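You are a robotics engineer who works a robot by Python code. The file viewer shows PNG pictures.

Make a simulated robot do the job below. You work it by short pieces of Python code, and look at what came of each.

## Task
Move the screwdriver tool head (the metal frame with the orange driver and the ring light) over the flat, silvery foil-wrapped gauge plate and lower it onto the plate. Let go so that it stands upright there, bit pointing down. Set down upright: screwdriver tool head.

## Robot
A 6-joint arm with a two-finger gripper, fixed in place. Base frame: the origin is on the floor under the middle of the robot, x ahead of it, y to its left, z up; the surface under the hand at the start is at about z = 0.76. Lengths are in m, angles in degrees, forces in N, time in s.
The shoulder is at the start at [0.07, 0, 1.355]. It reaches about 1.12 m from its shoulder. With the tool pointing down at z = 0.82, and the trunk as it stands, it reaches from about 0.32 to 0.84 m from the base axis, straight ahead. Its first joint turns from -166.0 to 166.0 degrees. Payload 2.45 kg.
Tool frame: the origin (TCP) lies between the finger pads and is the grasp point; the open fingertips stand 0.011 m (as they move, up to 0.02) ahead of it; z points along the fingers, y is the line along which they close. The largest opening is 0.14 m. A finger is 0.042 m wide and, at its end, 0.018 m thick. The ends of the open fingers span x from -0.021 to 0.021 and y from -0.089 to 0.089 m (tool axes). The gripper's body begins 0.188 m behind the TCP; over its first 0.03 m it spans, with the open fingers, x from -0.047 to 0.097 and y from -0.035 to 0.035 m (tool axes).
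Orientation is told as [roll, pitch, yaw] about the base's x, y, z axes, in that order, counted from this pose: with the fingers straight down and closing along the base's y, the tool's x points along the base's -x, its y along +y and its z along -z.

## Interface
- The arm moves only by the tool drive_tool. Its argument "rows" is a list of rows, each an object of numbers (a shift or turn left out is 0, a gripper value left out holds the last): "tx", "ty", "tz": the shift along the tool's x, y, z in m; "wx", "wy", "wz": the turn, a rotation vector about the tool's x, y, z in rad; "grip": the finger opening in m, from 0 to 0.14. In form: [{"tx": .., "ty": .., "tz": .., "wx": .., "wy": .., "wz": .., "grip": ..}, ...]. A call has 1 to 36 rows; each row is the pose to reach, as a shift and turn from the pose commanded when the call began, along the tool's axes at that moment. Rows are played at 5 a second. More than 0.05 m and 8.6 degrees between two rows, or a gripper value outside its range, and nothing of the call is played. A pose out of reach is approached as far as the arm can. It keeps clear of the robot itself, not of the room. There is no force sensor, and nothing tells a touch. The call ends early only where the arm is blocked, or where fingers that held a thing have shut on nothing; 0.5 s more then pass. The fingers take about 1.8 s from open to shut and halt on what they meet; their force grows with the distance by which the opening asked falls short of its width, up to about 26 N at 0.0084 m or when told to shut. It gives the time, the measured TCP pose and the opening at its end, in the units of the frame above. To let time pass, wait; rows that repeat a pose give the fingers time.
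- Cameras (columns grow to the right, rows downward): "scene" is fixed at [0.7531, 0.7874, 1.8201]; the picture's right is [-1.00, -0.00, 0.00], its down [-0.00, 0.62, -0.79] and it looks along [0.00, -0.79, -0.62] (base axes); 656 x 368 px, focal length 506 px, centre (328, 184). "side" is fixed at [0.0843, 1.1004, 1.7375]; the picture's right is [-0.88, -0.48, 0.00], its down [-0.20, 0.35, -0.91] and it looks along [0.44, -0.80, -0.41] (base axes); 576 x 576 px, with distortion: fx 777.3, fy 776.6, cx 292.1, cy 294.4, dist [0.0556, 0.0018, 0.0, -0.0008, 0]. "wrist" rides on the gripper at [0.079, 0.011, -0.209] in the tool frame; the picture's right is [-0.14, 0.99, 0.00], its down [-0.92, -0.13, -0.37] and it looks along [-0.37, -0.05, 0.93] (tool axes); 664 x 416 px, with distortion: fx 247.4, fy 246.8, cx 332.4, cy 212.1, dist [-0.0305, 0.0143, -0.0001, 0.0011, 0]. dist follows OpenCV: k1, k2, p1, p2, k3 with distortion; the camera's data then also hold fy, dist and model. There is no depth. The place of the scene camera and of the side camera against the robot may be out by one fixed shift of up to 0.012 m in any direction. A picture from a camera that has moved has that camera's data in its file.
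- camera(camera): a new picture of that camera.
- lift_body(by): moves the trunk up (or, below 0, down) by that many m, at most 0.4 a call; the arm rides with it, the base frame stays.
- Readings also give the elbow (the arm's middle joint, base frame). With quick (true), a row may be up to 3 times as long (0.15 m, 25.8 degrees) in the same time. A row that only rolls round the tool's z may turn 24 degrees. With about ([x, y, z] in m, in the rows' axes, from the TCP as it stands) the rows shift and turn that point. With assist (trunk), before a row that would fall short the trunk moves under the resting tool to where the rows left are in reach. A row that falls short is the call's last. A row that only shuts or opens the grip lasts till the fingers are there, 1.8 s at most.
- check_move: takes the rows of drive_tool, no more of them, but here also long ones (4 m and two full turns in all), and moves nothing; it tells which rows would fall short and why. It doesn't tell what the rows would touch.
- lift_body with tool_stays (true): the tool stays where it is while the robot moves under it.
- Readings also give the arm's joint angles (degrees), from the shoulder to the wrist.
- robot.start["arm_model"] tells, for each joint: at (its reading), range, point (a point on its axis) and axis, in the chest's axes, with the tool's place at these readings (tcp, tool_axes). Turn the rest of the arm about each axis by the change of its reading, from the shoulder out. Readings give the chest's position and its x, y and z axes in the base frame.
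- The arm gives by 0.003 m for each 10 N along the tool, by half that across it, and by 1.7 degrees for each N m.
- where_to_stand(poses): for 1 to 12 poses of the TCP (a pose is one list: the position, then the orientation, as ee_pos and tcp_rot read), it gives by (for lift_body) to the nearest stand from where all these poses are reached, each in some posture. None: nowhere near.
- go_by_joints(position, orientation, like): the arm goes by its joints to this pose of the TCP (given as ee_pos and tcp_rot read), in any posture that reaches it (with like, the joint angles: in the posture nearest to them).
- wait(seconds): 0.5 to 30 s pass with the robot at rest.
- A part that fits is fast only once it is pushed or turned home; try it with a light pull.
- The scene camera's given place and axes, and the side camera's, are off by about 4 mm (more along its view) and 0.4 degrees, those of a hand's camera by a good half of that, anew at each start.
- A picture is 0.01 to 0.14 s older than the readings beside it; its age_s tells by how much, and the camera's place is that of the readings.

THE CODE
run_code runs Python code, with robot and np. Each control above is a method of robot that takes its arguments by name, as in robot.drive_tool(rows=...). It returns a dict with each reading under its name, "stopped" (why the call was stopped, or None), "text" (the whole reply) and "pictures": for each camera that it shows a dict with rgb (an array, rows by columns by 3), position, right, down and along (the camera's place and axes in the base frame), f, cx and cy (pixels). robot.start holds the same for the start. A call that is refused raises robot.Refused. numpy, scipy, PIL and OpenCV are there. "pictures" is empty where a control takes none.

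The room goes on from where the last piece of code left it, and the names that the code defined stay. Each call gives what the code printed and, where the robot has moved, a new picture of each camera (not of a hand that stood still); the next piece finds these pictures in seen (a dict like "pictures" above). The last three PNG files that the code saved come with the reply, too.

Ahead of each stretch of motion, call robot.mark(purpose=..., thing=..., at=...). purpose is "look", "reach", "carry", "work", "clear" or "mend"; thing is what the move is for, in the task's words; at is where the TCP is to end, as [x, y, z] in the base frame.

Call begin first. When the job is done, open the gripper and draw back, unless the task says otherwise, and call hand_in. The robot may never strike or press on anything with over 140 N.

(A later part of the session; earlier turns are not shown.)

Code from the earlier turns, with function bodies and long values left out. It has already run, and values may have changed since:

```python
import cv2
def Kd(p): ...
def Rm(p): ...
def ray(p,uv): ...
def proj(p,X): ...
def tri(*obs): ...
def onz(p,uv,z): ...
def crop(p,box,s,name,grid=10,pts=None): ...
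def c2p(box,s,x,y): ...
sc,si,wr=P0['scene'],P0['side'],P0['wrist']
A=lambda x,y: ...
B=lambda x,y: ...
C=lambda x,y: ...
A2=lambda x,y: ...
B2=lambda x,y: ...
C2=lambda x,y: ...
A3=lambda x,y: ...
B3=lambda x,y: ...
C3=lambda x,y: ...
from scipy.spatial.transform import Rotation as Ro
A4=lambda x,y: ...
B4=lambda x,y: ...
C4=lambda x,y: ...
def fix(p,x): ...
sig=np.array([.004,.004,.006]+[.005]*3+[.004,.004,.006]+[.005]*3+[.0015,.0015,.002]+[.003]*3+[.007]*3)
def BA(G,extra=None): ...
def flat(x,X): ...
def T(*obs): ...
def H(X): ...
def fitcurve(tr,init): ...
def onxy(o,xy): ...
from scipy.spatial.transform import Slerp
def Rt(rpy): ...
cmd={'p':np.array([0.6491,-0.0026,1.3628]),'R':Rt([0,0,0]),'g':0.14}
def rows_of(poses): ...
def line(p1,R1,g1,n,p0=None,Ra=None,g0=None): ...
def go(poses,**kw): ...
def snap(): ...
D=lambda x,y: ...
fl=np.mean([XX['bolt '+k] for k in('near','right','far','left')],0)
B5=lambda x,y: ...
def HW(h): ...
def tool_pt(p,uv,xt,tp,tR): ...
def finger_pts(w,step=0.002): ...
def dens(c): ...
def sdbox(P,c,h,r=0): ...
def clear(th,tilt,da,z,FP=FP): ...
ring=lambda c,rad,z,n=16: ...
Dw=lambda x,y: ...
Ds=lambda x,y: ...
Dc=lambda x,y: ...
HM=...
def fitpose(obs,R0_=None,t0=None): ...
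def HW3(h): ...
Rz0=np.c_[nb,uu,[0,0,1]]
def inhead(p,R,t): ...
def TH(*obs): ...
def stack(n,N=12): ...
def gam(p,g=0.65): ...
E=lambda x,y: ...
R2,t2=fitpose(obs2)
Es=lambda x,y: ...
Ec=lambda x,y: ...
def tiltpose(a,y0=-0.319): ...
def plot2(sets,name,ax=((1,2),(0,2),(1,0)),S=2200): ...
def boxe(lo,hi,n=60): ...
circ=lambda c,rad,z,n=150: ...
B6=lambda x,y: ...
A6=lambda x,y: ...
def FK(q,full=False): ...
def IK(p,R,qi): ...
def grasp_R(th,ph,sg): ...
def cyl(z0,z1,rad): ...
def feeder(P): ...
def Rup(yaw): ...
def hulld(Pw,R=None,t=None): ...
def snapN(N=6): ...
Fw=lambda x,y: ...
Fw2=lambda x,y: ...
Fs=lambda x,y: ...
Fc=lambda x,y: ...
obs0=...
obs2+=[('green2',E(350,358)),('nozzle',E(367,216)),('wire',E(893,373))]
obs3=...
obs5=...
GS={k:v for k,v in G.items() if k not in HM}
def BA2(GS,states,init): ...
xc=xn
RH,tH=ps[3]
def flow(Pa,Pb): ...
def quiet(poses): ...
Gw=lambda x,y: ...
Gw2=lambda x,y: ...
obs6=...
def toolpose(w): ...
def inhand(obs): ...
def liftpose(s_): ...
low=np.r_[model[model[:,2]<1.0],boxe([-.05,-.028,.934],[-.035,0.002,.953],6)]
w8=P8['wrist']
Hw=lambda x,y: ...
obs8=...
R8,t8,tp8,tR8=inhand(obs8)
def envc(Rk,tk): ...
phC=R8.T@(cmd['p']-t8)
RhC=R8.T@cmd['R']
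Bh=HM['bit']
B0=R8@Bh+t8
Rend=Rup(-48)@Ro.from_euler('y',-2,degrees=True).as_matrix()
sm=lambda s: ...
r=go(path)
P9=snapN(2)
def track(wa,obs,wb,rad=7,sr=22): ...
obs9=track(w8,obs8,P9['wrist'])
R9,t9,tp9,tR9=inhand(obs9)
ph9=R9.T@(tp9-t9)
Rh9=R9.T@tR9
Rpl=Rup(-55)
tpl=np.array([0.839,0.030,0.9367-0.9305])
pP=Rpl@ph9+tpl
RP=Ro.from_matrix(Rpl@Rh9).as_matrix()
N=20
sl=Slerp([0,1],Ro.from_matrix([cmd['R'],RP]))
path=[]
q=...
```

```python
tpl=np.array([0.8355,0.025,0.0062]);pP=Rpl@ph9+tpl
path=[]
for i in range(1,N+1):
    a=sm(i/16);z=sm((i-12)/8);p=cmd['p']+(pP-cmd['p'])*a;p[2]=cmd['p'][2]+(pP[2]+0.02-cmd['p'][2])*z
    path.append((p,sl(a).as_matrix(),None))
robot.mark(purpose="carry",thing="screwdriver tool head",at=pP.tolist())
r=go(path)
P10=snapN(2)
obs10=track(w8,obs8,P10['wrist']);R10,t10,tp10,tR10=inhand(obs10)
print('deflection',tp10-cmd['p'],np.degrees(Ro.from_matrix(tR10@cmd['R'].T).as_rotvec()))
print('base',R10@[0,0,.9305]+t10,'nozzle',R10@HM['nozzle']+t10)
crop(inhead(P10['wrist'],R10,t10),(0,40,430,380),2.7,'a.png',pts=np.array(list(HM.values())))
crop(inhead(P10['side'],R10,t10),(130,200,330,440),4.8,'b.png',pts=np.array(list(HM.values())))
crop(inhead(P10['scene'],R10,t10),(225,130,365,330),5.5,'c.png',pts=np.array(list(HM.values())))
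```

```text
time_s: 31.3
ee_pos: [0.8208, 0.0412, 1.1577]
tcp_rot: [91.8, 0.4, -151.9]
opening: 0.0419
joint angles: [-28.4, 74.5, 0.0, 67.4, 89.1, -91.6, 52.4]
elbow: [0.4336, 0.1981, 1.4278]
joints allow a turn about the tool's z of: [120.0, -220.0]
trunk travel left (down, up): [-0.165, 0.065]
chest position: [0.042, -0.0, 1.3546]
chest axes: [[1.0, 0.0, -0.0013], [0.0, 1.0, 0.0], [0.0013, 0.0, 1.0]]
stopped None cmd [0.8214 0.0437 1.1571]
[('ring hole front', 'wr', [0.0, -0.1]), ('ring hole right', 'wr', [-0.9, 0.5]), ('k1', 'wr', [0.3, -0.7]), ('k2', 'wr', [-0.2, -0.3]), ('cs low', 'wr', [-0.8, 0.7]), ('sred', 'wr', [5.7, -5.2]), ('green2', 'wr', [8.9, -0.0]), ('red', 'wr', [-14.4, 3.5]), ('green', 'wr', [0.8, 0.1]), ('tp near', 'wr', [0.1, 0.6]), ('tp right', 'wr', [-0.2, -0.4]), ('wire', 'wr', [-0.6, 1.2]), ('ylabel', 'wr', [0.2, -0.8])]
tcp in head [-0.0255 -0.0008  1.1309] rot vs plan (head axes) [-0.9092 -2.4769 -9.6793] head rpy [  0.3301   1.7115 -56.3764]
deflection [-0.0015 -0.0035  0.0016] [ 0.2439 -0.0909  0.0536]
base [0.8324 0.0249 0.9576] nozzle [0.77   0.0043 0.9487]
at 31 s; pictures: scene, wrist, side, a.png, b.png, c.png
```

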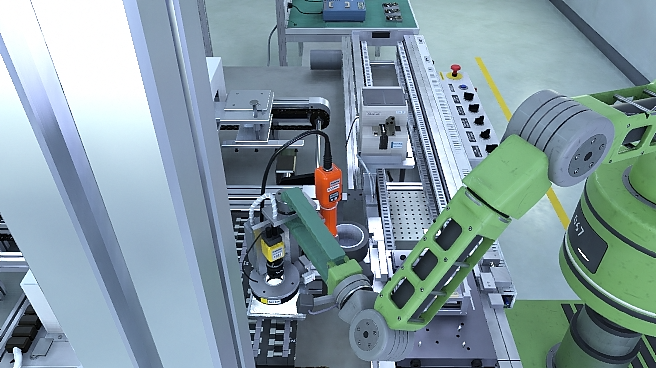

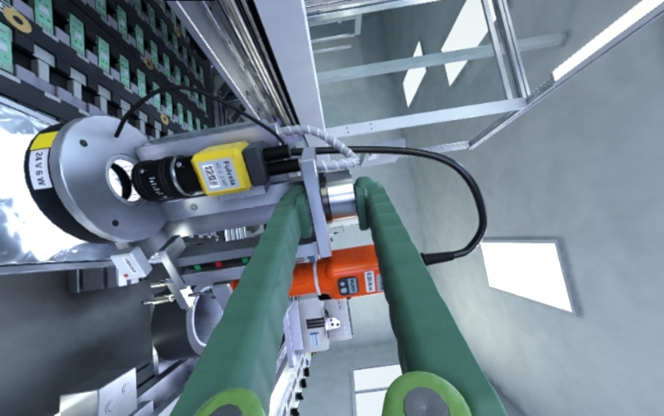

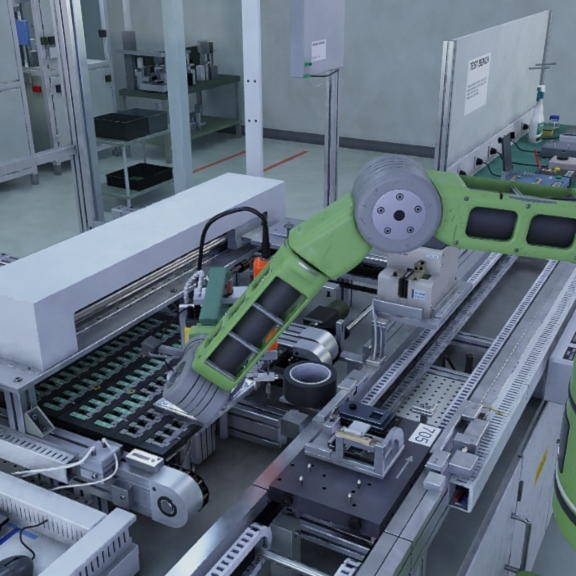

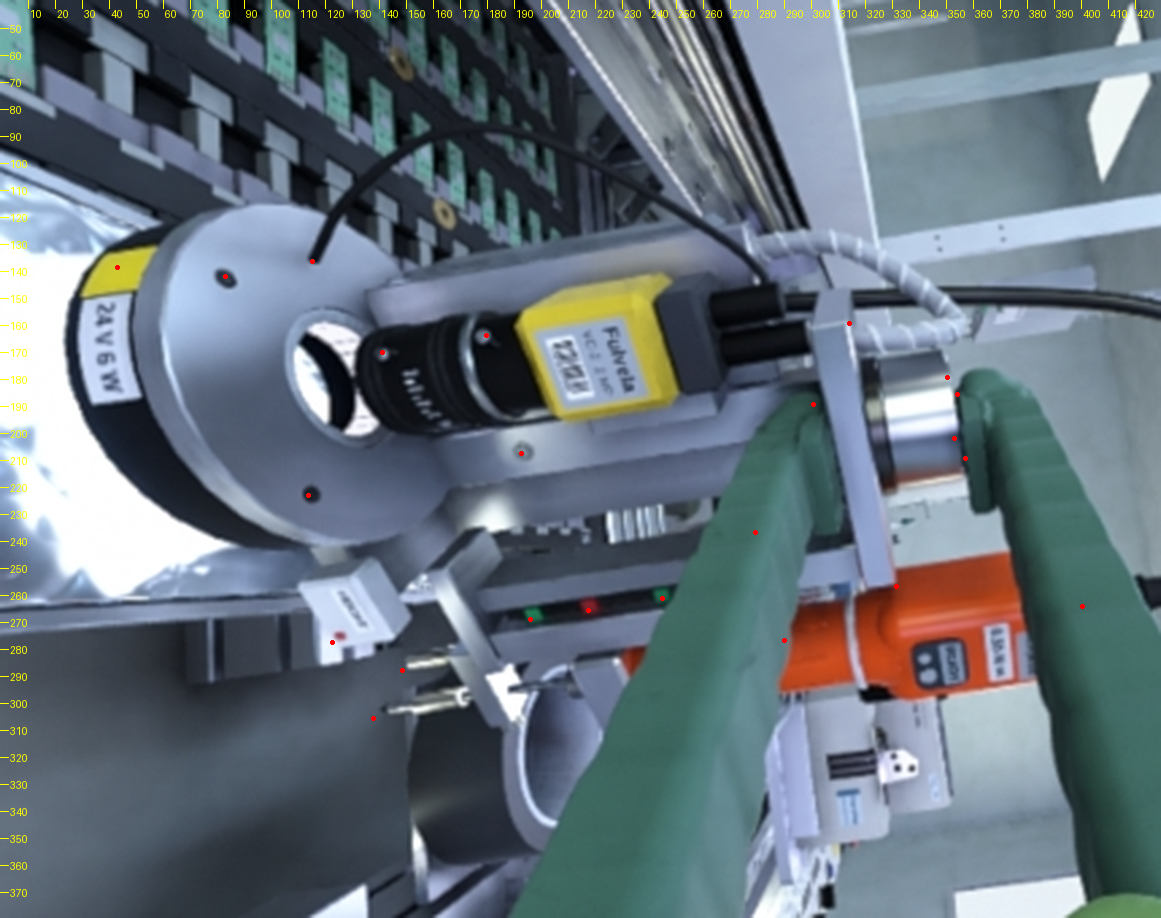

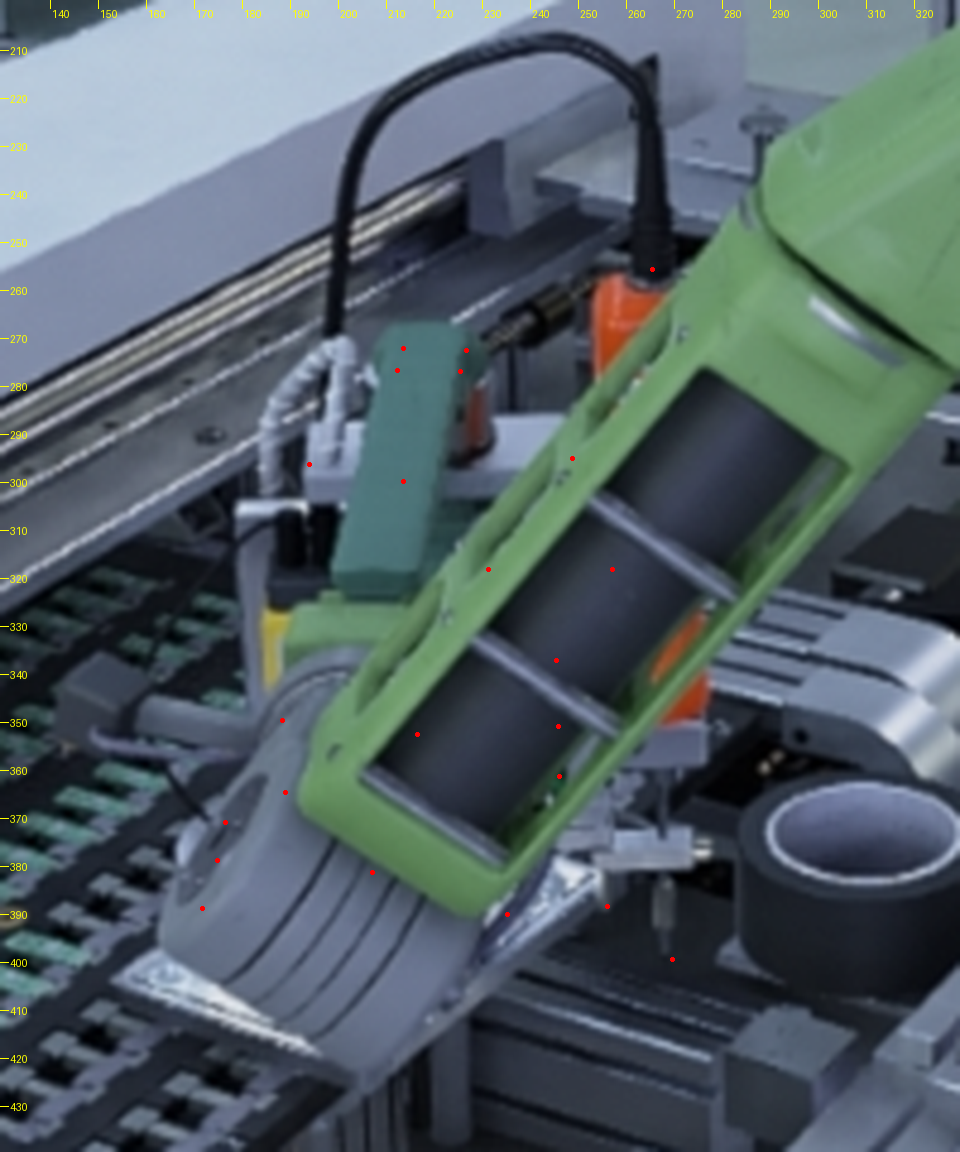

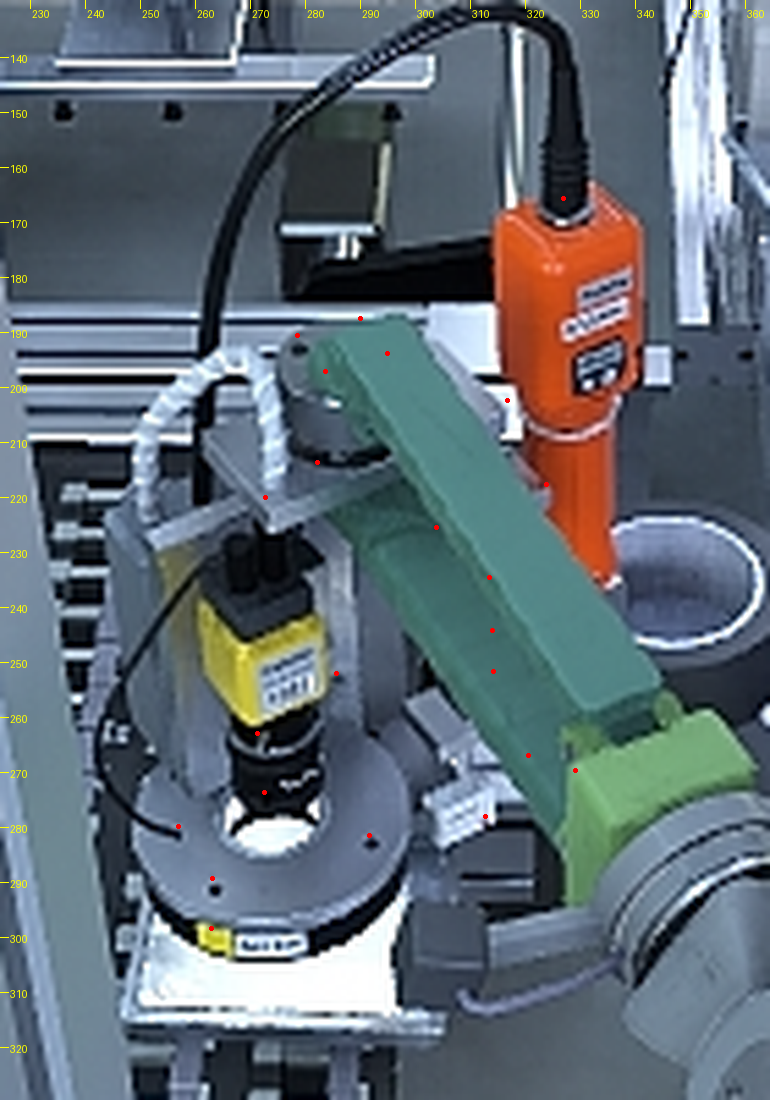

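```python
w10,s10,c10=P10['wrist'],P10['side'],P10['scene']
Iw=lambda x,y:(w10,c2p((0,40),2.7,x,y));Is=lambda x,y:(s10,c2p((130,200),4.8,x,y));Ic=lambda x,y:(c10,c2p((225,130),5.5,x,y))
ow=[('ring hole front',Iw(226,278)),('ring hole right',Iw(311,494)),('k1',Iw(485,337)),('k2',Iw(382,353)),('cs low',Iw(523,452)),('sred',Iw(340,636)),('green2',Iw(533,615)),('red',Iw(589,606)),('green',Iw(661,597)),('tp near',Iw(850,322)),('tp right',Iw(897,586)),('wire',Iw(313,259)),('ylabel',Iw(117,271))]
R10,t10,tp10,tR10=inhand(ow)
of=[('ring hole front',Ic(215,889)),('ring hole right',Ic(371,843)),('ylabel',Ic(215,938)),('bolt left',Ic(300,349)),('cs low',Ic(339,677)),('sred',Ic(487,816)),('wire',Ic(181,835)),('tp near',Ic(269,513)),('dtop',Ic(567,210)),('tp near',Is(306,471)),('dtop',Is(652,276)),('bit',Is(667,956)),('green2',Is(558,778))]
Ra,ta=fitpose(of,R10,R10@[0,0,1.04]+t10);print(Ro.from_matrix(Ra).as_euler('xyz',degrees=True),Ra@[0,0,.9305]+ta)
print(R10@[0,0,.9305]+t10)
GS['brass2']=((sc,(0,0)),);del GS['brass2']
xn,Xs,Hn,ps,dv=BA2(GS,[obs0,obs2,obs3,obs5+obs6,obs8,ow+of],[(Rz0,fl),(R2,t2),(RH,tH),(RH,tH),(R8,t8),(R10,t10)])
print((xn/sig).round(2),dv)
Rb,tb_=ps[-1];print(Ro.from_matrix(Rb).as_euler('xyz',degrees=True),Rb@[0,0,.9305]+tb_)
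for k in('pc0','pc1','pc2','pc3'): print(Xs[k])
for k in Hn: print(k,Hn[k])
crop(gam(w10,.6),(10,100,200,320),5,'a.png')
```

```text
[('ring hole front', 'wr', [-0.4, -0.1]), ('ring hole right', 'wr', [0.1, 0.2]), ('k1', 'wr', [-0.1, -0.3]), ('k2', 'wr', [-0.1, -0.0]), ('cs low', 'wr', [0.3, -0.6]), ('sred', 'wr', [-0.6, 0.5]), ('green2', 'wr', [0.1, -0.0]), ('red', 'wr', [0.5, 0.2]), ('green', 'wr', [1.0, -0.5]), ('tp near', 'wr', [-0.6, 0.7]), ('tp right', 'wr', [-0.1, 0.0]), ('wire', 'wr', [-0.0, 0.3]), ('ylabel', 'wr', [0.4, -0.5])]
tcp in head [-0.0241 -0.0012  1.131 ] rot vs plan (head axes) [-1.1736 -3.6284 -8.4934] head rpy [  0.2128   0.5292 -55.2016]
[('ring hole front', 'sc', [0.2, -0.2]), ('ring hole right', 'sc', [0.1, -0.2]), ('ylabel', 'sc', [0.1, -0.1]), ('bolt left', 'sc', [0.3, -0.3]), ('cs low', 'sc', [-0.7, 0.4]), ('sred', 'sc', [-0.3, 0.6]), ('wire', 'sc', [-0.3, -0.1]), ('tp near', 'sc', [0.6, -0.4]), ('dtop', 'sc', [0.1, -0.3]), ('tp near', 'si', [-0.1, 0.6]), ('dtop', 'si', [-0.7, -0.2]), ('bit', 'si', [0.5, 0.0]), ('green2', 'si', [-0.2, 0.2])]
[  0.2416   0.153  -54.8401] [0.8334 0.0261 0.9576]
[0.8342 0.023  0.958 ]
rms 0.7353728819607762
[ 0.26 -0.33  0.33  1.3   0.35  0.26 -0.28  0.88 -0.14  0.34  0.27  0.01  0.43  0.73 -1.04  0.16  0.9  -0.71 -0.37  0.2  -1.2 ] [[-0.0001  0.      0.0003  0.0002  0.0003 -0.0009]
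 [-0.0006  0.0002  0.      0.      0.0007  0.0029]
 [ 0.     -0.     -0.     -0.     -0.      0.    ]
 [ 0.0004 -0.0002  0.0004  0.0001 -0.0006 -0.0014]
 [ 0.0002 -0.0006 -0.0001 -0.0017 -0.0003  0.0004]
 [ 0.0001  0.0007 -0.0002  0.0011  0.0001 -0.0003]
 [ 0.     -0.      0.     -0.     -0.     -0.    ]
 [-0.      0.     -0.0004 -0.0001  0.0001  0.0002]]
[  0.1337   0.355  -55.2466] [0.8331 0.0242 0.9571]
[ 0.918  -0.041   0.9386]
[ 0.7938 -0.0373  0.9385]
[0.8004 0.1335 0.939 ]
[0.9232 0.1289 0.9389]
ring hole front [-0.036   0.0891  0.9609]
ring hole right [-0.0502  0.0293  0.9608]
ylabel [-0.0443  0.0952  0.9443]
red [-0.0228 -0.0445  1.0073]
green [-0.0233 -0.0444  1.0356]
bolt near [-0.0124  0.0132  1.1545]
bolt right [-0.015  -0.0105  1.1543]
bolt far [ 0.0087 -0.0132  1.1538]
bolt left [0.012 0.011 1.154]
tp near [-0.0262  0.0473  1.1228]
tp right [-0.0279 -0.0519  1.1226]
dtop [-0.0181 -0.0841  1.194 ]
bit [-0.0148 -0.0873  0.8969]
cs low [0.0037 0.0107 0.9926]
cs up [0.0012 0.0125 1.1032]
sred [-0.0491 -0.023   0.9391]
k1 [-0.0293  0.0613  1.0172]
k2 [-0.0307  0.0619  0.9866]
green2 [-0.0229 -0.0446  0.9852]
nozzle [-0.0182 -0.0623  0.9237]
wire [-0.0057  0.0879  0.9617]
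at 31 s; pictures: a.png
```

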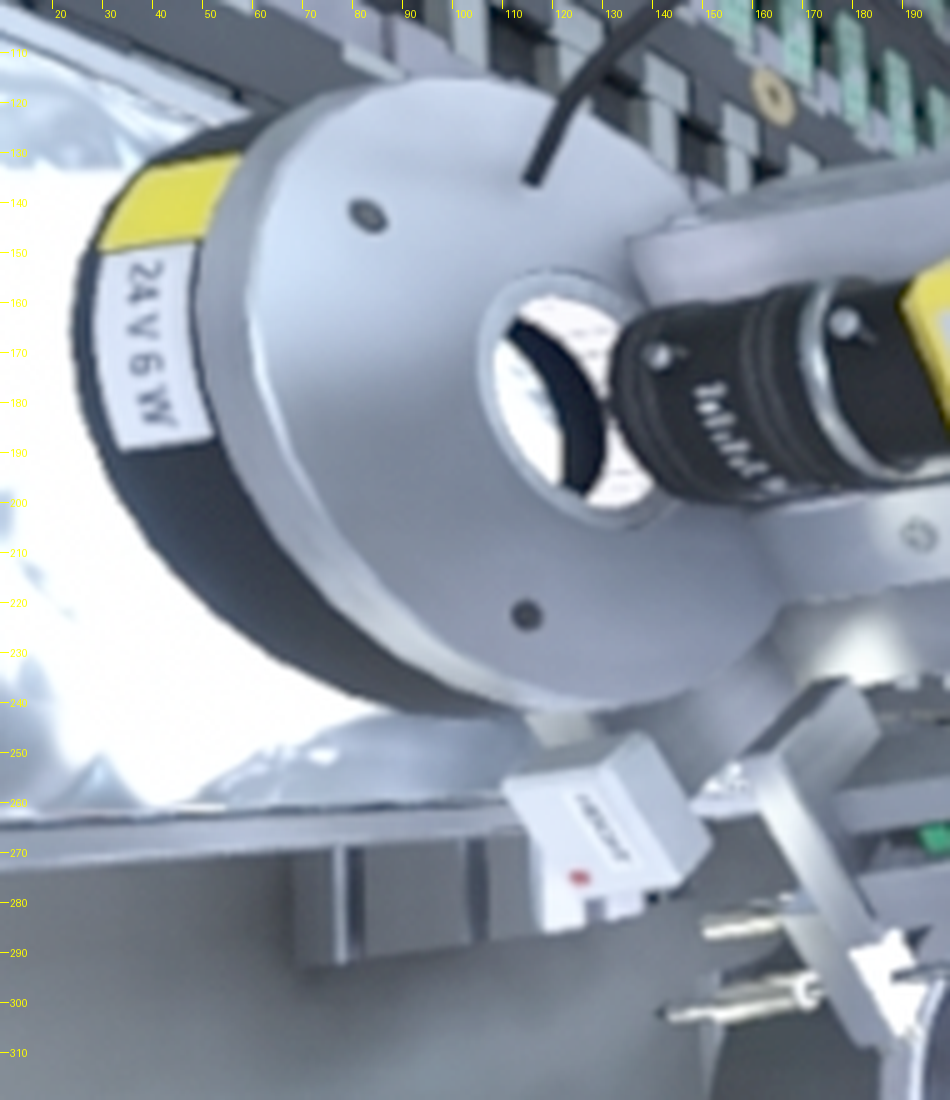

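```python
xc=xn;HM.update(Hn)
Rcor=Rup(-55.25)@Rb.T
base=Rb@[0,0,.934]+tb_
pT=Rcor@(cmd['p']-base)+np.array([0.842,0.027,0.9392]);RT=Ro.from_matrix(Rcor@cmd['R']).as_matrix()
print(pT-cmd['p'])
robot.mark(purpose="carry",thing="screwdriver tool head",at=pT.tolist())
p0=cmd['p'].copy();sl=Slerp([0,1],Ro.from_matrix([cmd['R'],RT]));path=[]
for i in range(1,8):
    a=sm(i/5);p=p0+(pT-p0)*a;p[2]=p0[2]+(pT[2]+0.002-p0[2])*sm(i/7);path.append((p,sl(a).as_matrix(),None))
r=go(path)
def lk(pa,obs,pb,win=11,lv=2):
    a=cv2.cvtColor(pa['rgb'],cv2.COLOR_RGB2GRAY);b=cv2.cvtColor(pb['rgb'],cv2.COLOR_RGB2GRAY)
    p=np.float32([uv for k,(_,uv) in obs]).reshape(-1,1,2)
    q,st,e=cv2.calcOpticalFlowPyrLK(a,b,p,None,winSize=(win,win),maxLevel=lv)
    return [(k,(pb,tuple(map(float,q[i,0])))) for i,(k,_) in enumerate(obs)],(q-p)[:,0]
osc=[o for o in of if o[1][0] is c10]
P11=snapN(3)
ow11,dw=lk(w10,ow,P11['wrist'],11,0);osc11,ds=lk(c10,osc,P11['scene'],11,2);print(dw.round(1).tolist(),ds.round(2).tolist())
R11,t11,tp11,tR11=inhand(ow11);print('base',R11@[0,0,.934]+t11,'defl',tp11-cmd['p'],np.degrees(Ro.from_matrix(tR11@cmd['R'].T).as_rotvec()))
crop(P11['wrist'],(0,90,220,330),4.6,'a.png')
crop(P11['scene'],(235,240,335,330),11,'b.png')
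```

```text
[ 0.0086  0.0041 -0.0215]
time_s: 32.9
ee_pos: [0.8289, 0.0474, 1.1407]
tcp_rot: [92.2, 0.4, -151.4]
opening: 0.0419
joint angles: [-28.5, 78.0, 0.0, 62.9, 88.6, -91.7, 51.4]
elbow: [0.4359, 0.2007, 1.4011]
joints allow a turn about the tool's z of: [120.0, -220.0]
trunk travel left (down, up): [-0.165, 0.065]
chest position: [0.0405, -0.0009, 1.355]
chest axes: [[1.0, 0.0, -0.0008], [0.0, 1.0, 0.0], [0.0008, 0.0, 1.0]]
stopped None cmd [0.8301 0.0477 1.1376]
[[-0.0, -0.10000000149011612], [-0.0, 0.0], [-0.10000000149011612, 0.0], [-0.0, 0.0], [9.800000190734863, 11.199999809265137], [-17.799999237060547, -7.400000095367432], [-0.10000000149011612, 0.10000000149011612], [-0.20000000298023224, -0.0], [0.20000000298023224, 0.10000000149011612], [0.10000000149011612, 0.10000000149011612], [-0.10000000149011612, -0.0], [-0.10000000149011612, 0.20000000298023224], [4.800000190734863, 1.7000000476837158]] [[120.36000061035156, 58.02000045776367], [-44.040000915527344, 56.75], [201.02000427246094, 80.44000244140625], [-11.510000228881836, 7.53000020980835], [-4.170000076293945, 7.75], [-3.9100000858306885, 6.449999809265137], [-33.939998626708984, -5.849999904632568], [-3.8299999237060547, 8.430000305175781], [-4.409999847412109, 8.649999618530273]]
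[('ring hole front', 'wr', [0.6, 0.1]), ('ring hole right', 'wr', [0.1, -0.1]), ('k1', 'wr', [0.1, -0.1]), ('k2', 'wr', [0.1, -0.1]), ('cs low', 'wr', [-9.4, -11.2]), ('sred', 'wr', [17.3, 7.6]), ('green2', 'wr', [0.0, 0.1]), ('red', 'wr', [0.3, 0.3]), ('green', 'wr', [0.2, -0.1]), ('tp near', 'wr', [-1.0, 0.3]), ('tp right', 'wr', [-0.3, 0.4]), ('wire', 'wr', [1.1, 0.6]), ('ylabel', 'wr', [-3.7, -1.9])]
tcp in head [-0.0222 -0.0009  1.1324] rot vs plan (head axes) [-1.3182 -3.9295 -8.9995] head rpy [ -0.2107  -0.2539 -55.3333]
base [0.8416 0.0281 0.9431] defl [-0.0018 -0.0007  0.0038] [ 0.0579 -0.0339  0.4311]
at 33 s; pictures: scene, wrist, side, a.png, b.png
```

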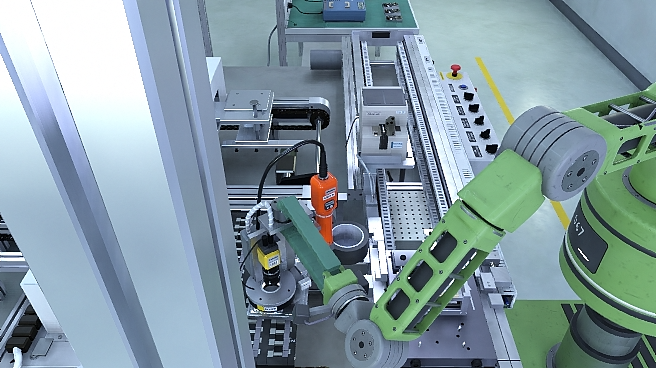

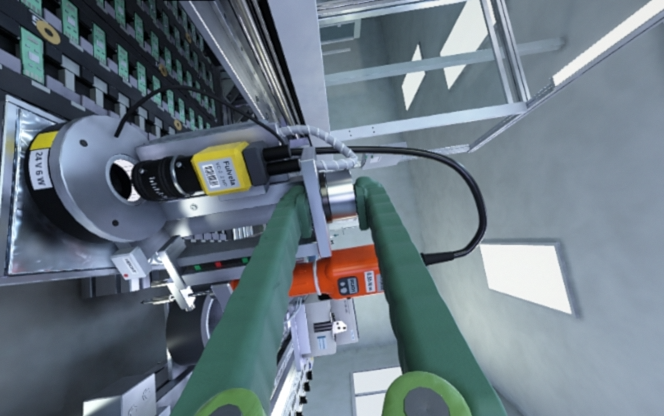

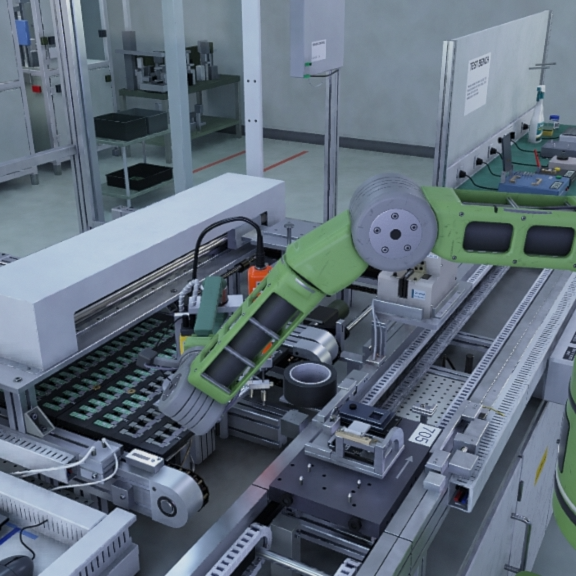

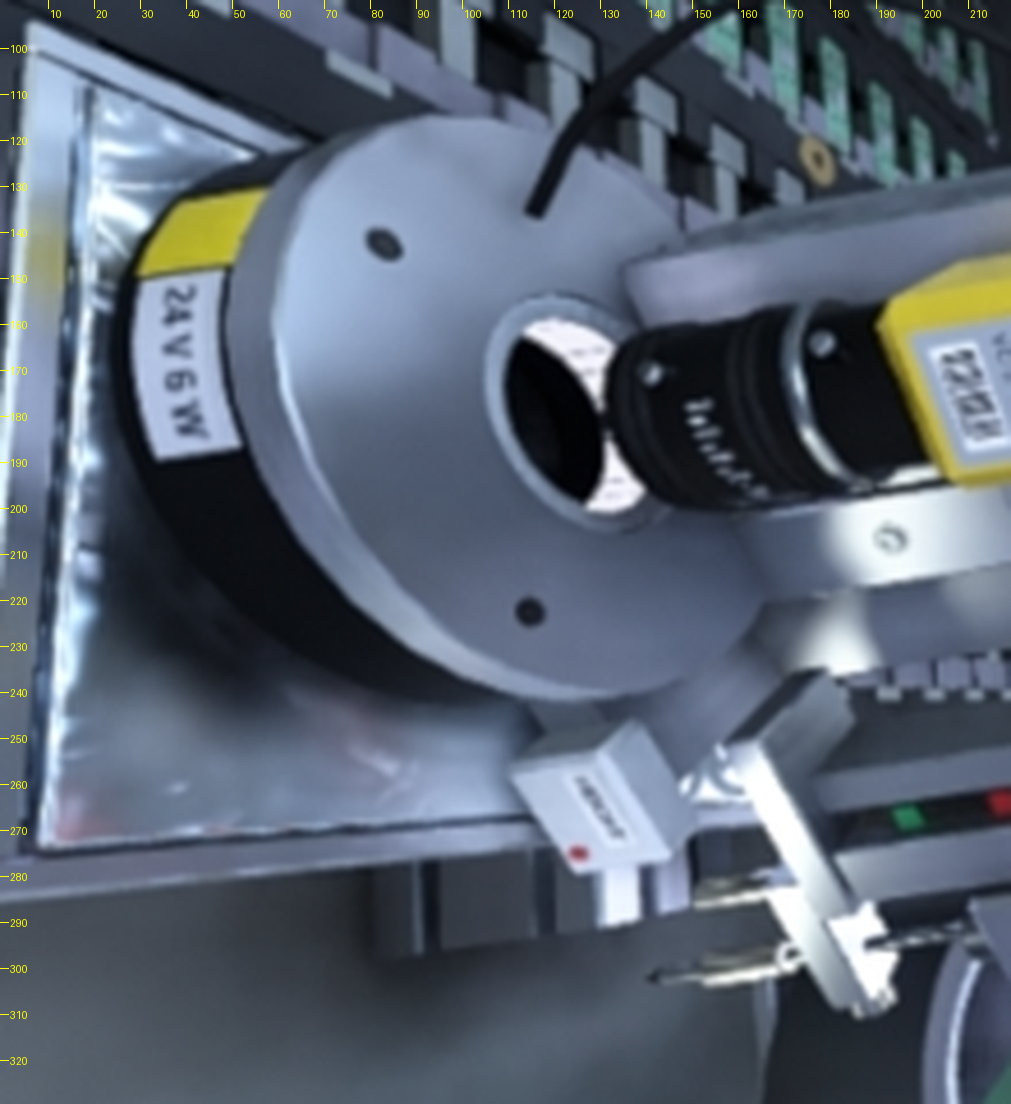

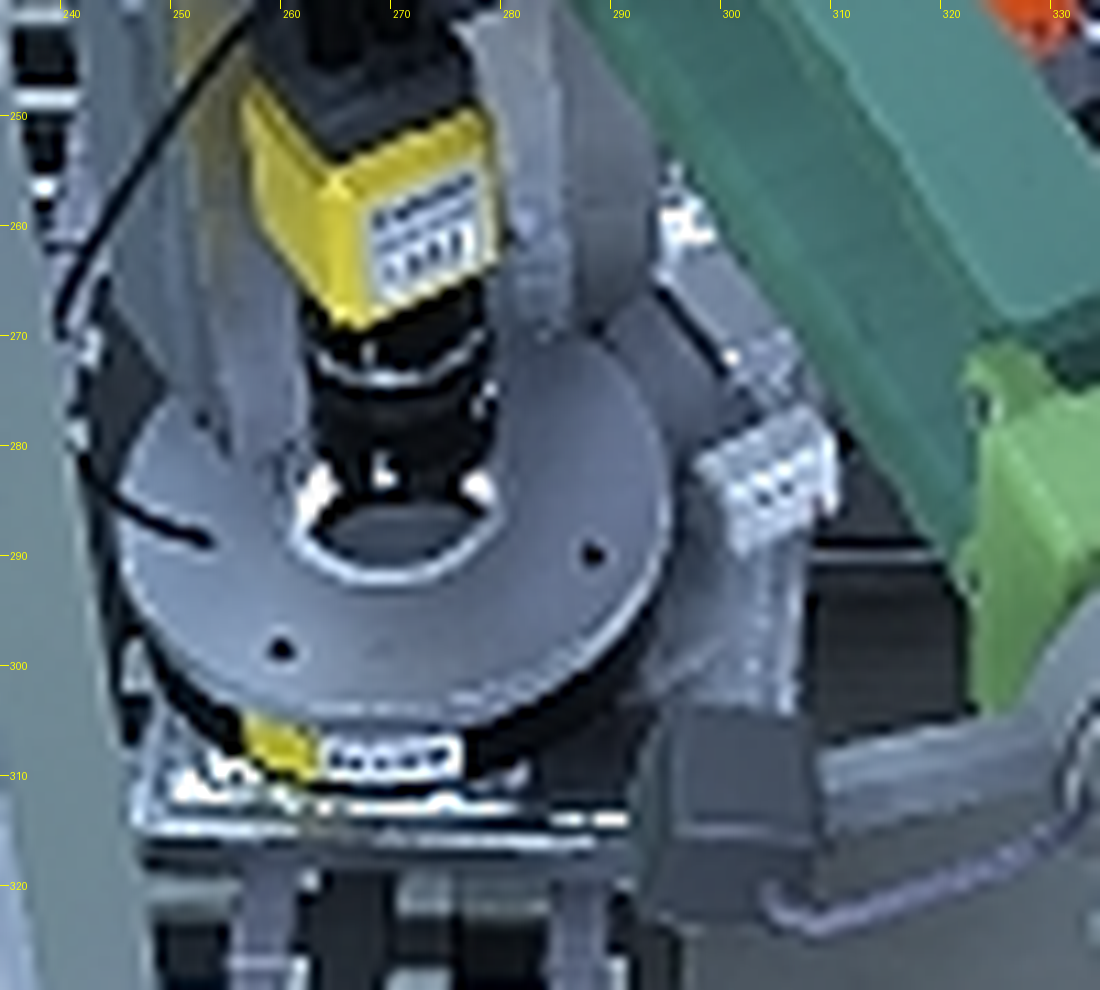

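```python
c11=P11['scene'];Jc=lambda x,y:(c11,c2p((235,240),11,x,y))
osc=[('ring hole front',Jc(281,649)),('ring hole right',Jc(593,553)),('lab',Jc(390,755)),('camlab',Jc(422,235)),('drv',(c11,(330,195))),('dtop',(c11,(323,177)))]
owk=[o for o in ow11 if o[0] in('ring hole front','ring hole right','k1','k2','green2','red','green','tp near','tp right')]
Pp=P11;tpp=tp11
for i in range(3):
    r=quiet(line(cmd['p']-[0,0,0.002],RT,None,2));Pn=snapN(3)
    osc,ds=lk(Pp['scene'],osc,Pn['scene'],9,0);owk,dw=lk(Pp['wrist'],owk,Pn['wrist'],11,0);tp,tR=toolpose(Pn['wrist'])
    print(r['time_s'],'cmd z',cmd['p'][2].round(4),'defl',tp-cmd['p'],np.degrees(Ro.from_matrix(tR@cmd['R'].T).as_rotvec()),r['opening']);print('  scene',ds.astype(float).round(2).tolist());print('  hand',dw.astype(float).round(1).tolist())
    Pp=Pn
    if abs(np.median(ds[:3,1]))<0.12: print('resting');break
crop(Pn['wrist'],(0,90,220,330),4.6,'a.png')
crop(Pn['wrist'],(240,130,420,300),6,'b.png')
```

```text
33.5 cmd z 1.1356 defl [-0.002  -0.0005  0.0057] [ 0.0026 -0.115   0.4227] 0.0419
  scene [[-0.1, -0.01], [-0.11, 0.21], [-0.04, 0.0], [0.05, 0.06], [0.28, 0.36], [0.35, 0.24]]
  hand [[0.1, -0.0], [0.0, -0.0], [0.1, 0.0], [-0.1, 0.1], [0.1, -0.0], [-0.1, 0.0], [-0.0, -0.0], [0.0, -0.0], [0.1, 0.0]]
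resting
at 34 s; pictures: scene, wrist, side, a.png, b.png
```

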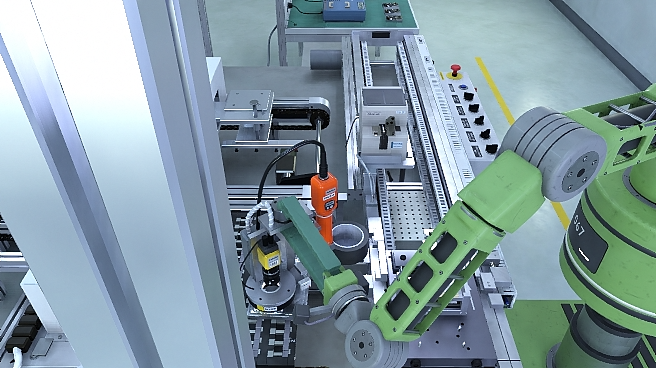

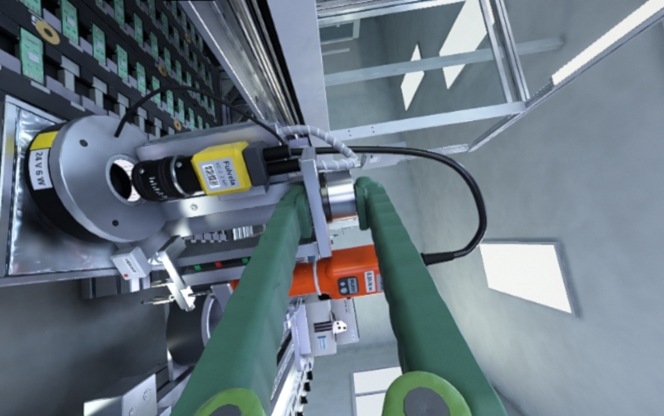

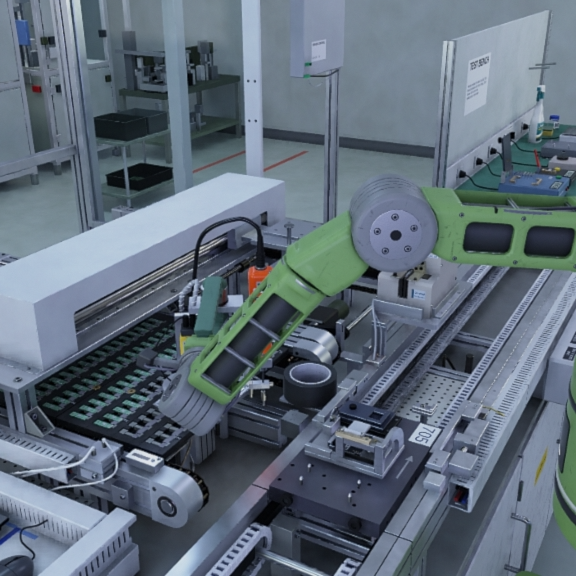

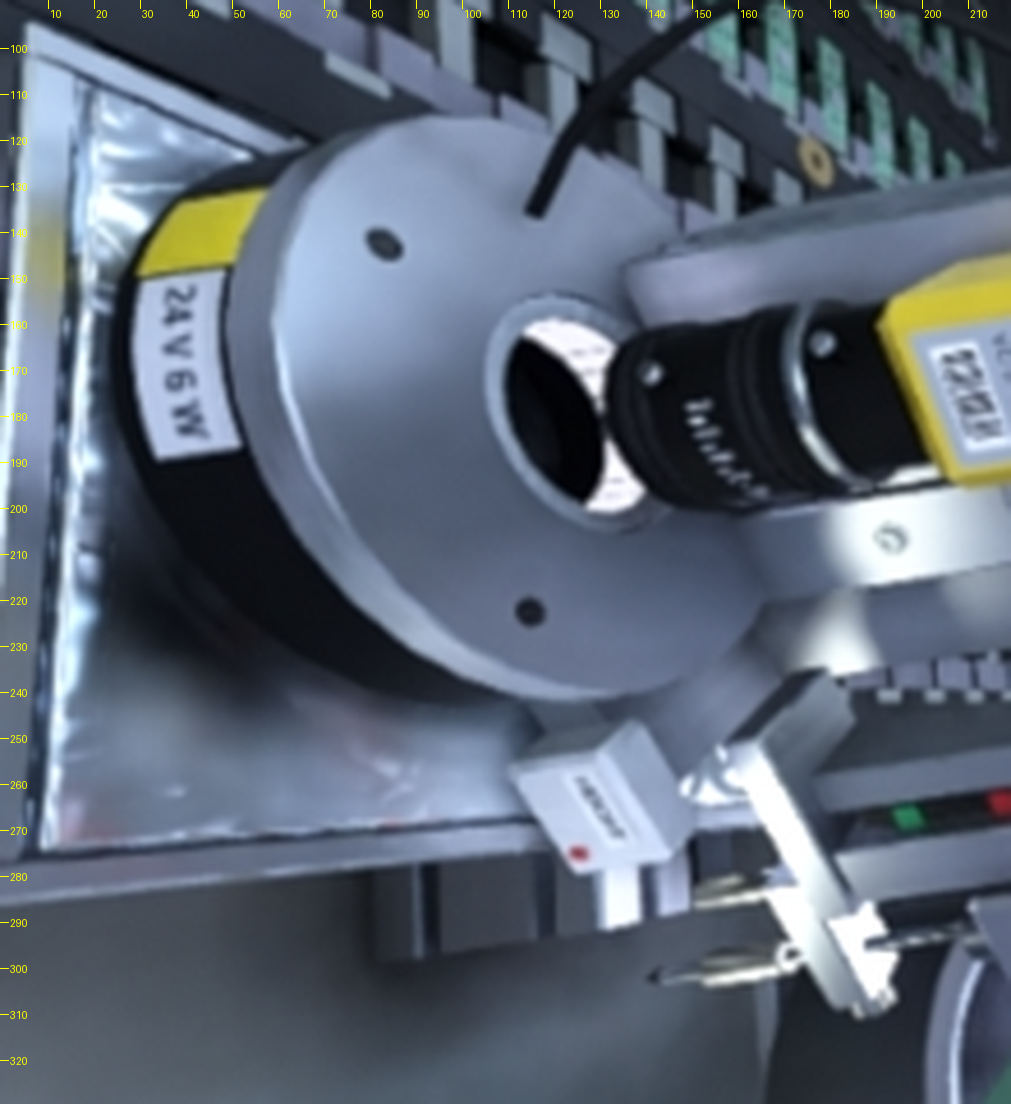

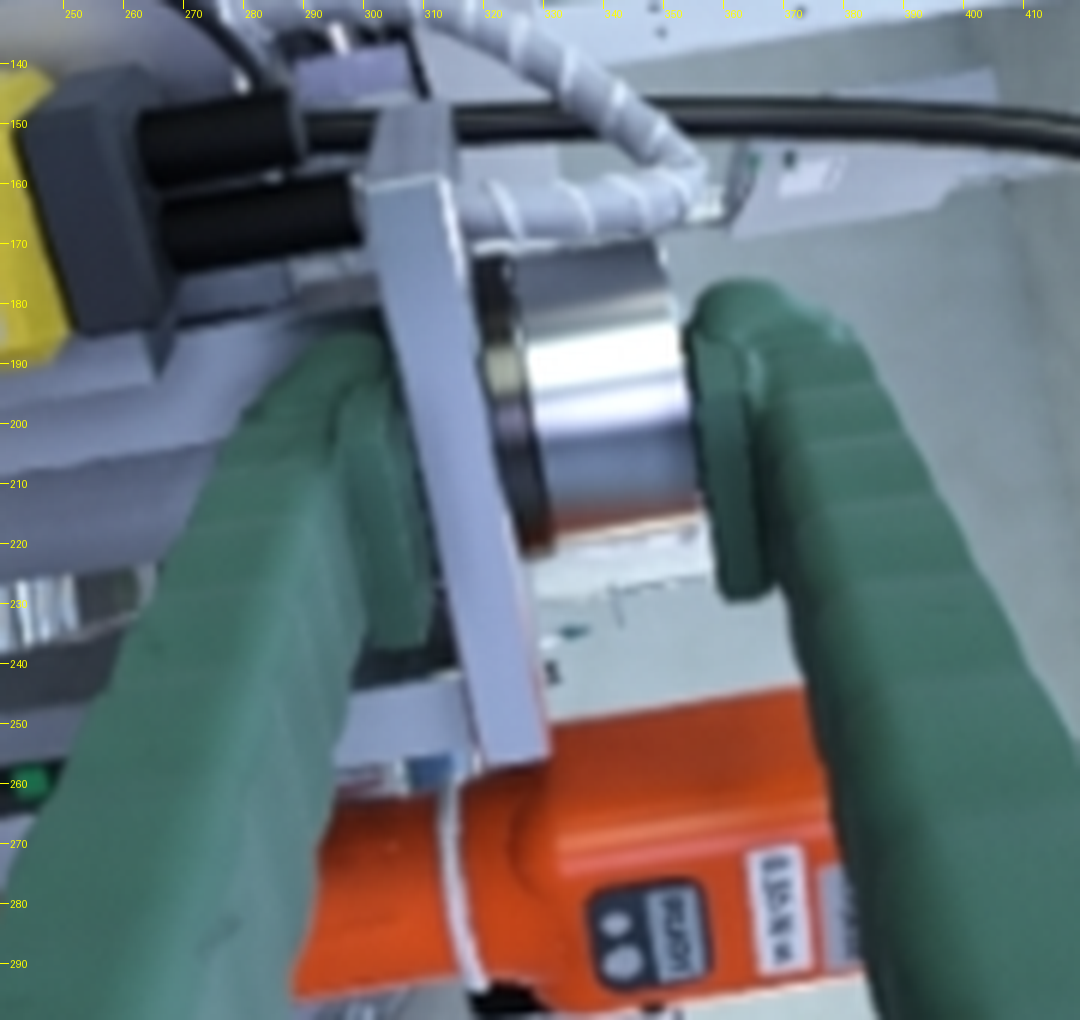

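```python
robot.mark(purpose="clear",thing="screwdriver tool head",at=(cmd['p']-0.12*RT[:,2]+[0,0,.03]).tolist())
def step(poses):
    global Pp,osc,owk,tp,tR,r
    r=quiet(poses);Pn=snapN(3)
    osc,ds=lk(Pp['scene'],osc,Pn['scene'],9,0);tp,tR=toolpose(Pn['wrist'])
    print(r['time_s'],'tcp',tp,'defl',tp-cmd['p'],np.degrees(Ro.from_matrix(tR@cmd['R'].T).as_rotvec()),r['opening'],r['stopped']);print('  scene',ds.astype(float).round(2).tolist())
    Pp=Pn;return ds
tp_hold=tp.copy()
step([(cmd['p'],RT,g) for g in(0.038,0.043,0.047,0.051)])
print(tp-tp_hold)
crop(Pp['wrist'],(0,90,220,330),4.6,'a.png')
crop(Pp['wrist'],(240,130,420,300),6,'b.png')
```

```text
36.1 tcp [0.8298 0.046  1.1381] defl [-0.0003 -0.0018  0.0026] [-0.006  -0.0473  0.008 ] 0.0503 None
  scene [[0.14, 0.04], [0.05, 0.14], [-0.03, 0.07], [0.15, 0.28], [-0.35, -0.11], [0.11, -0.27]]
[ 0.0017 -0.0012 -0.0031]
at 36 s; pictures: scene, wrist, side, a.png, b.png
```

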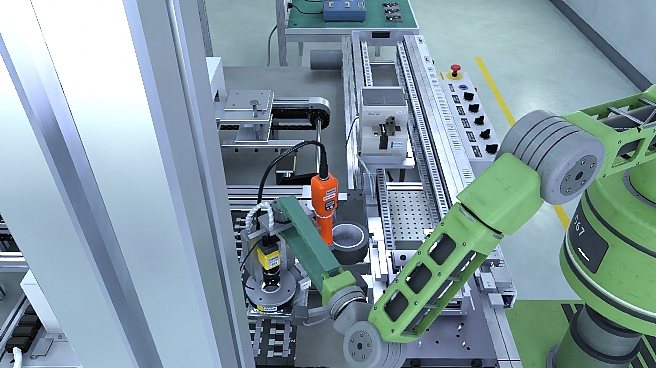

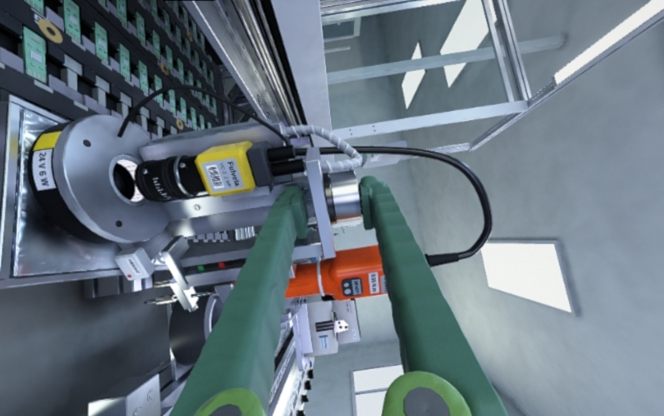

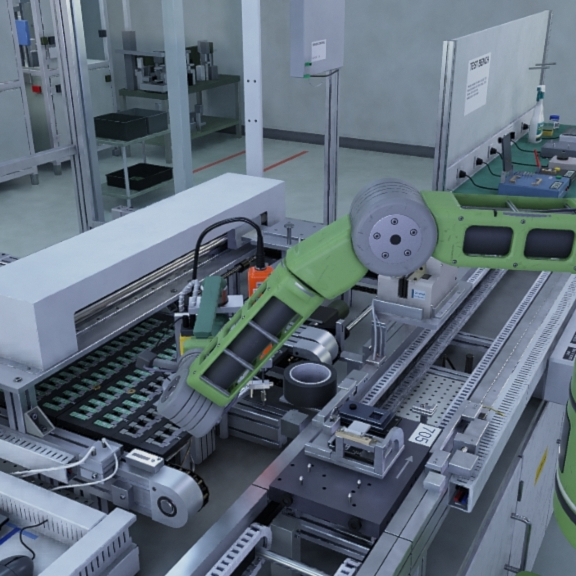

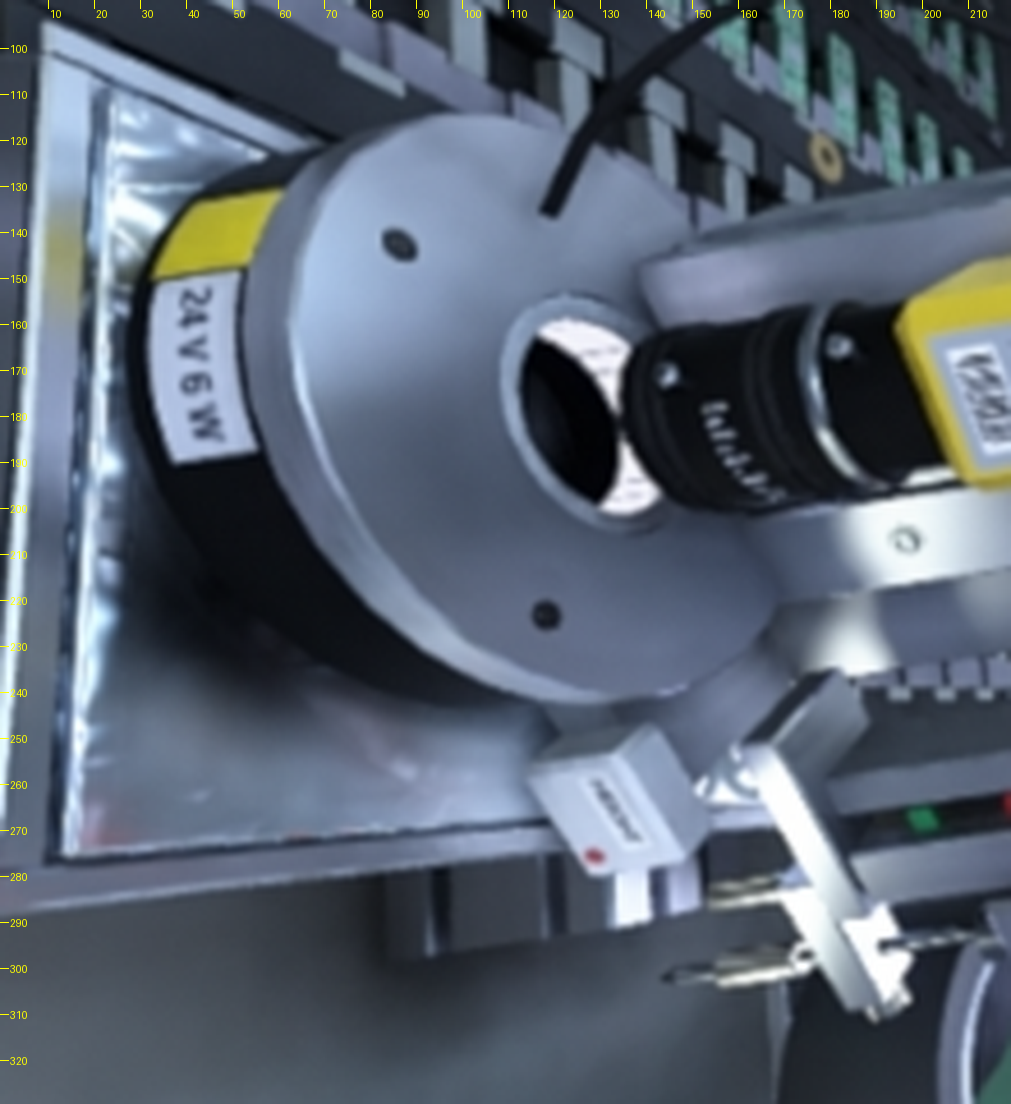

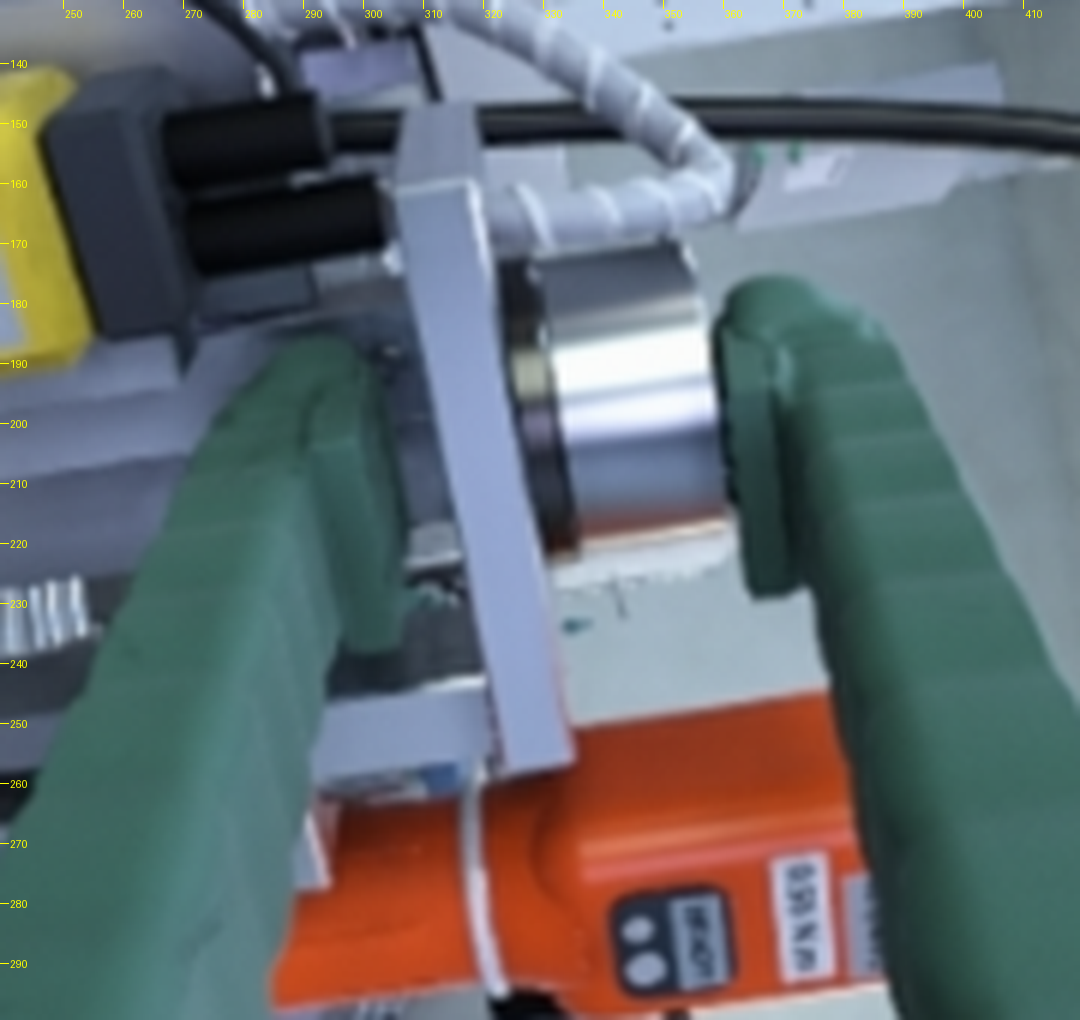

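```python
step(line(cmd['p']+[0,0,0.0048],RT,0.055,3))
print(tp-tp_hold)
crop(Pp['wrist'],(240,130,420,300),6,'b.png')
```

```text
37.0 tcp [0.8295 0.0459 1.1427] defl [-0.0006 -0.0019  0.0024] [ 0.0818 -0.0918  0.1913] 0.0556 None
  scene [[-0.0, 0.0], [-0.01, -0.0], [0.0, 0.0], [-0.0, -0.01], [0.02, -0.01], [0.0, 0.0]]
[ 0.0014 -0.0013  0.0015]
at 37 s; pictures: scene, wrist, side, b.png
```

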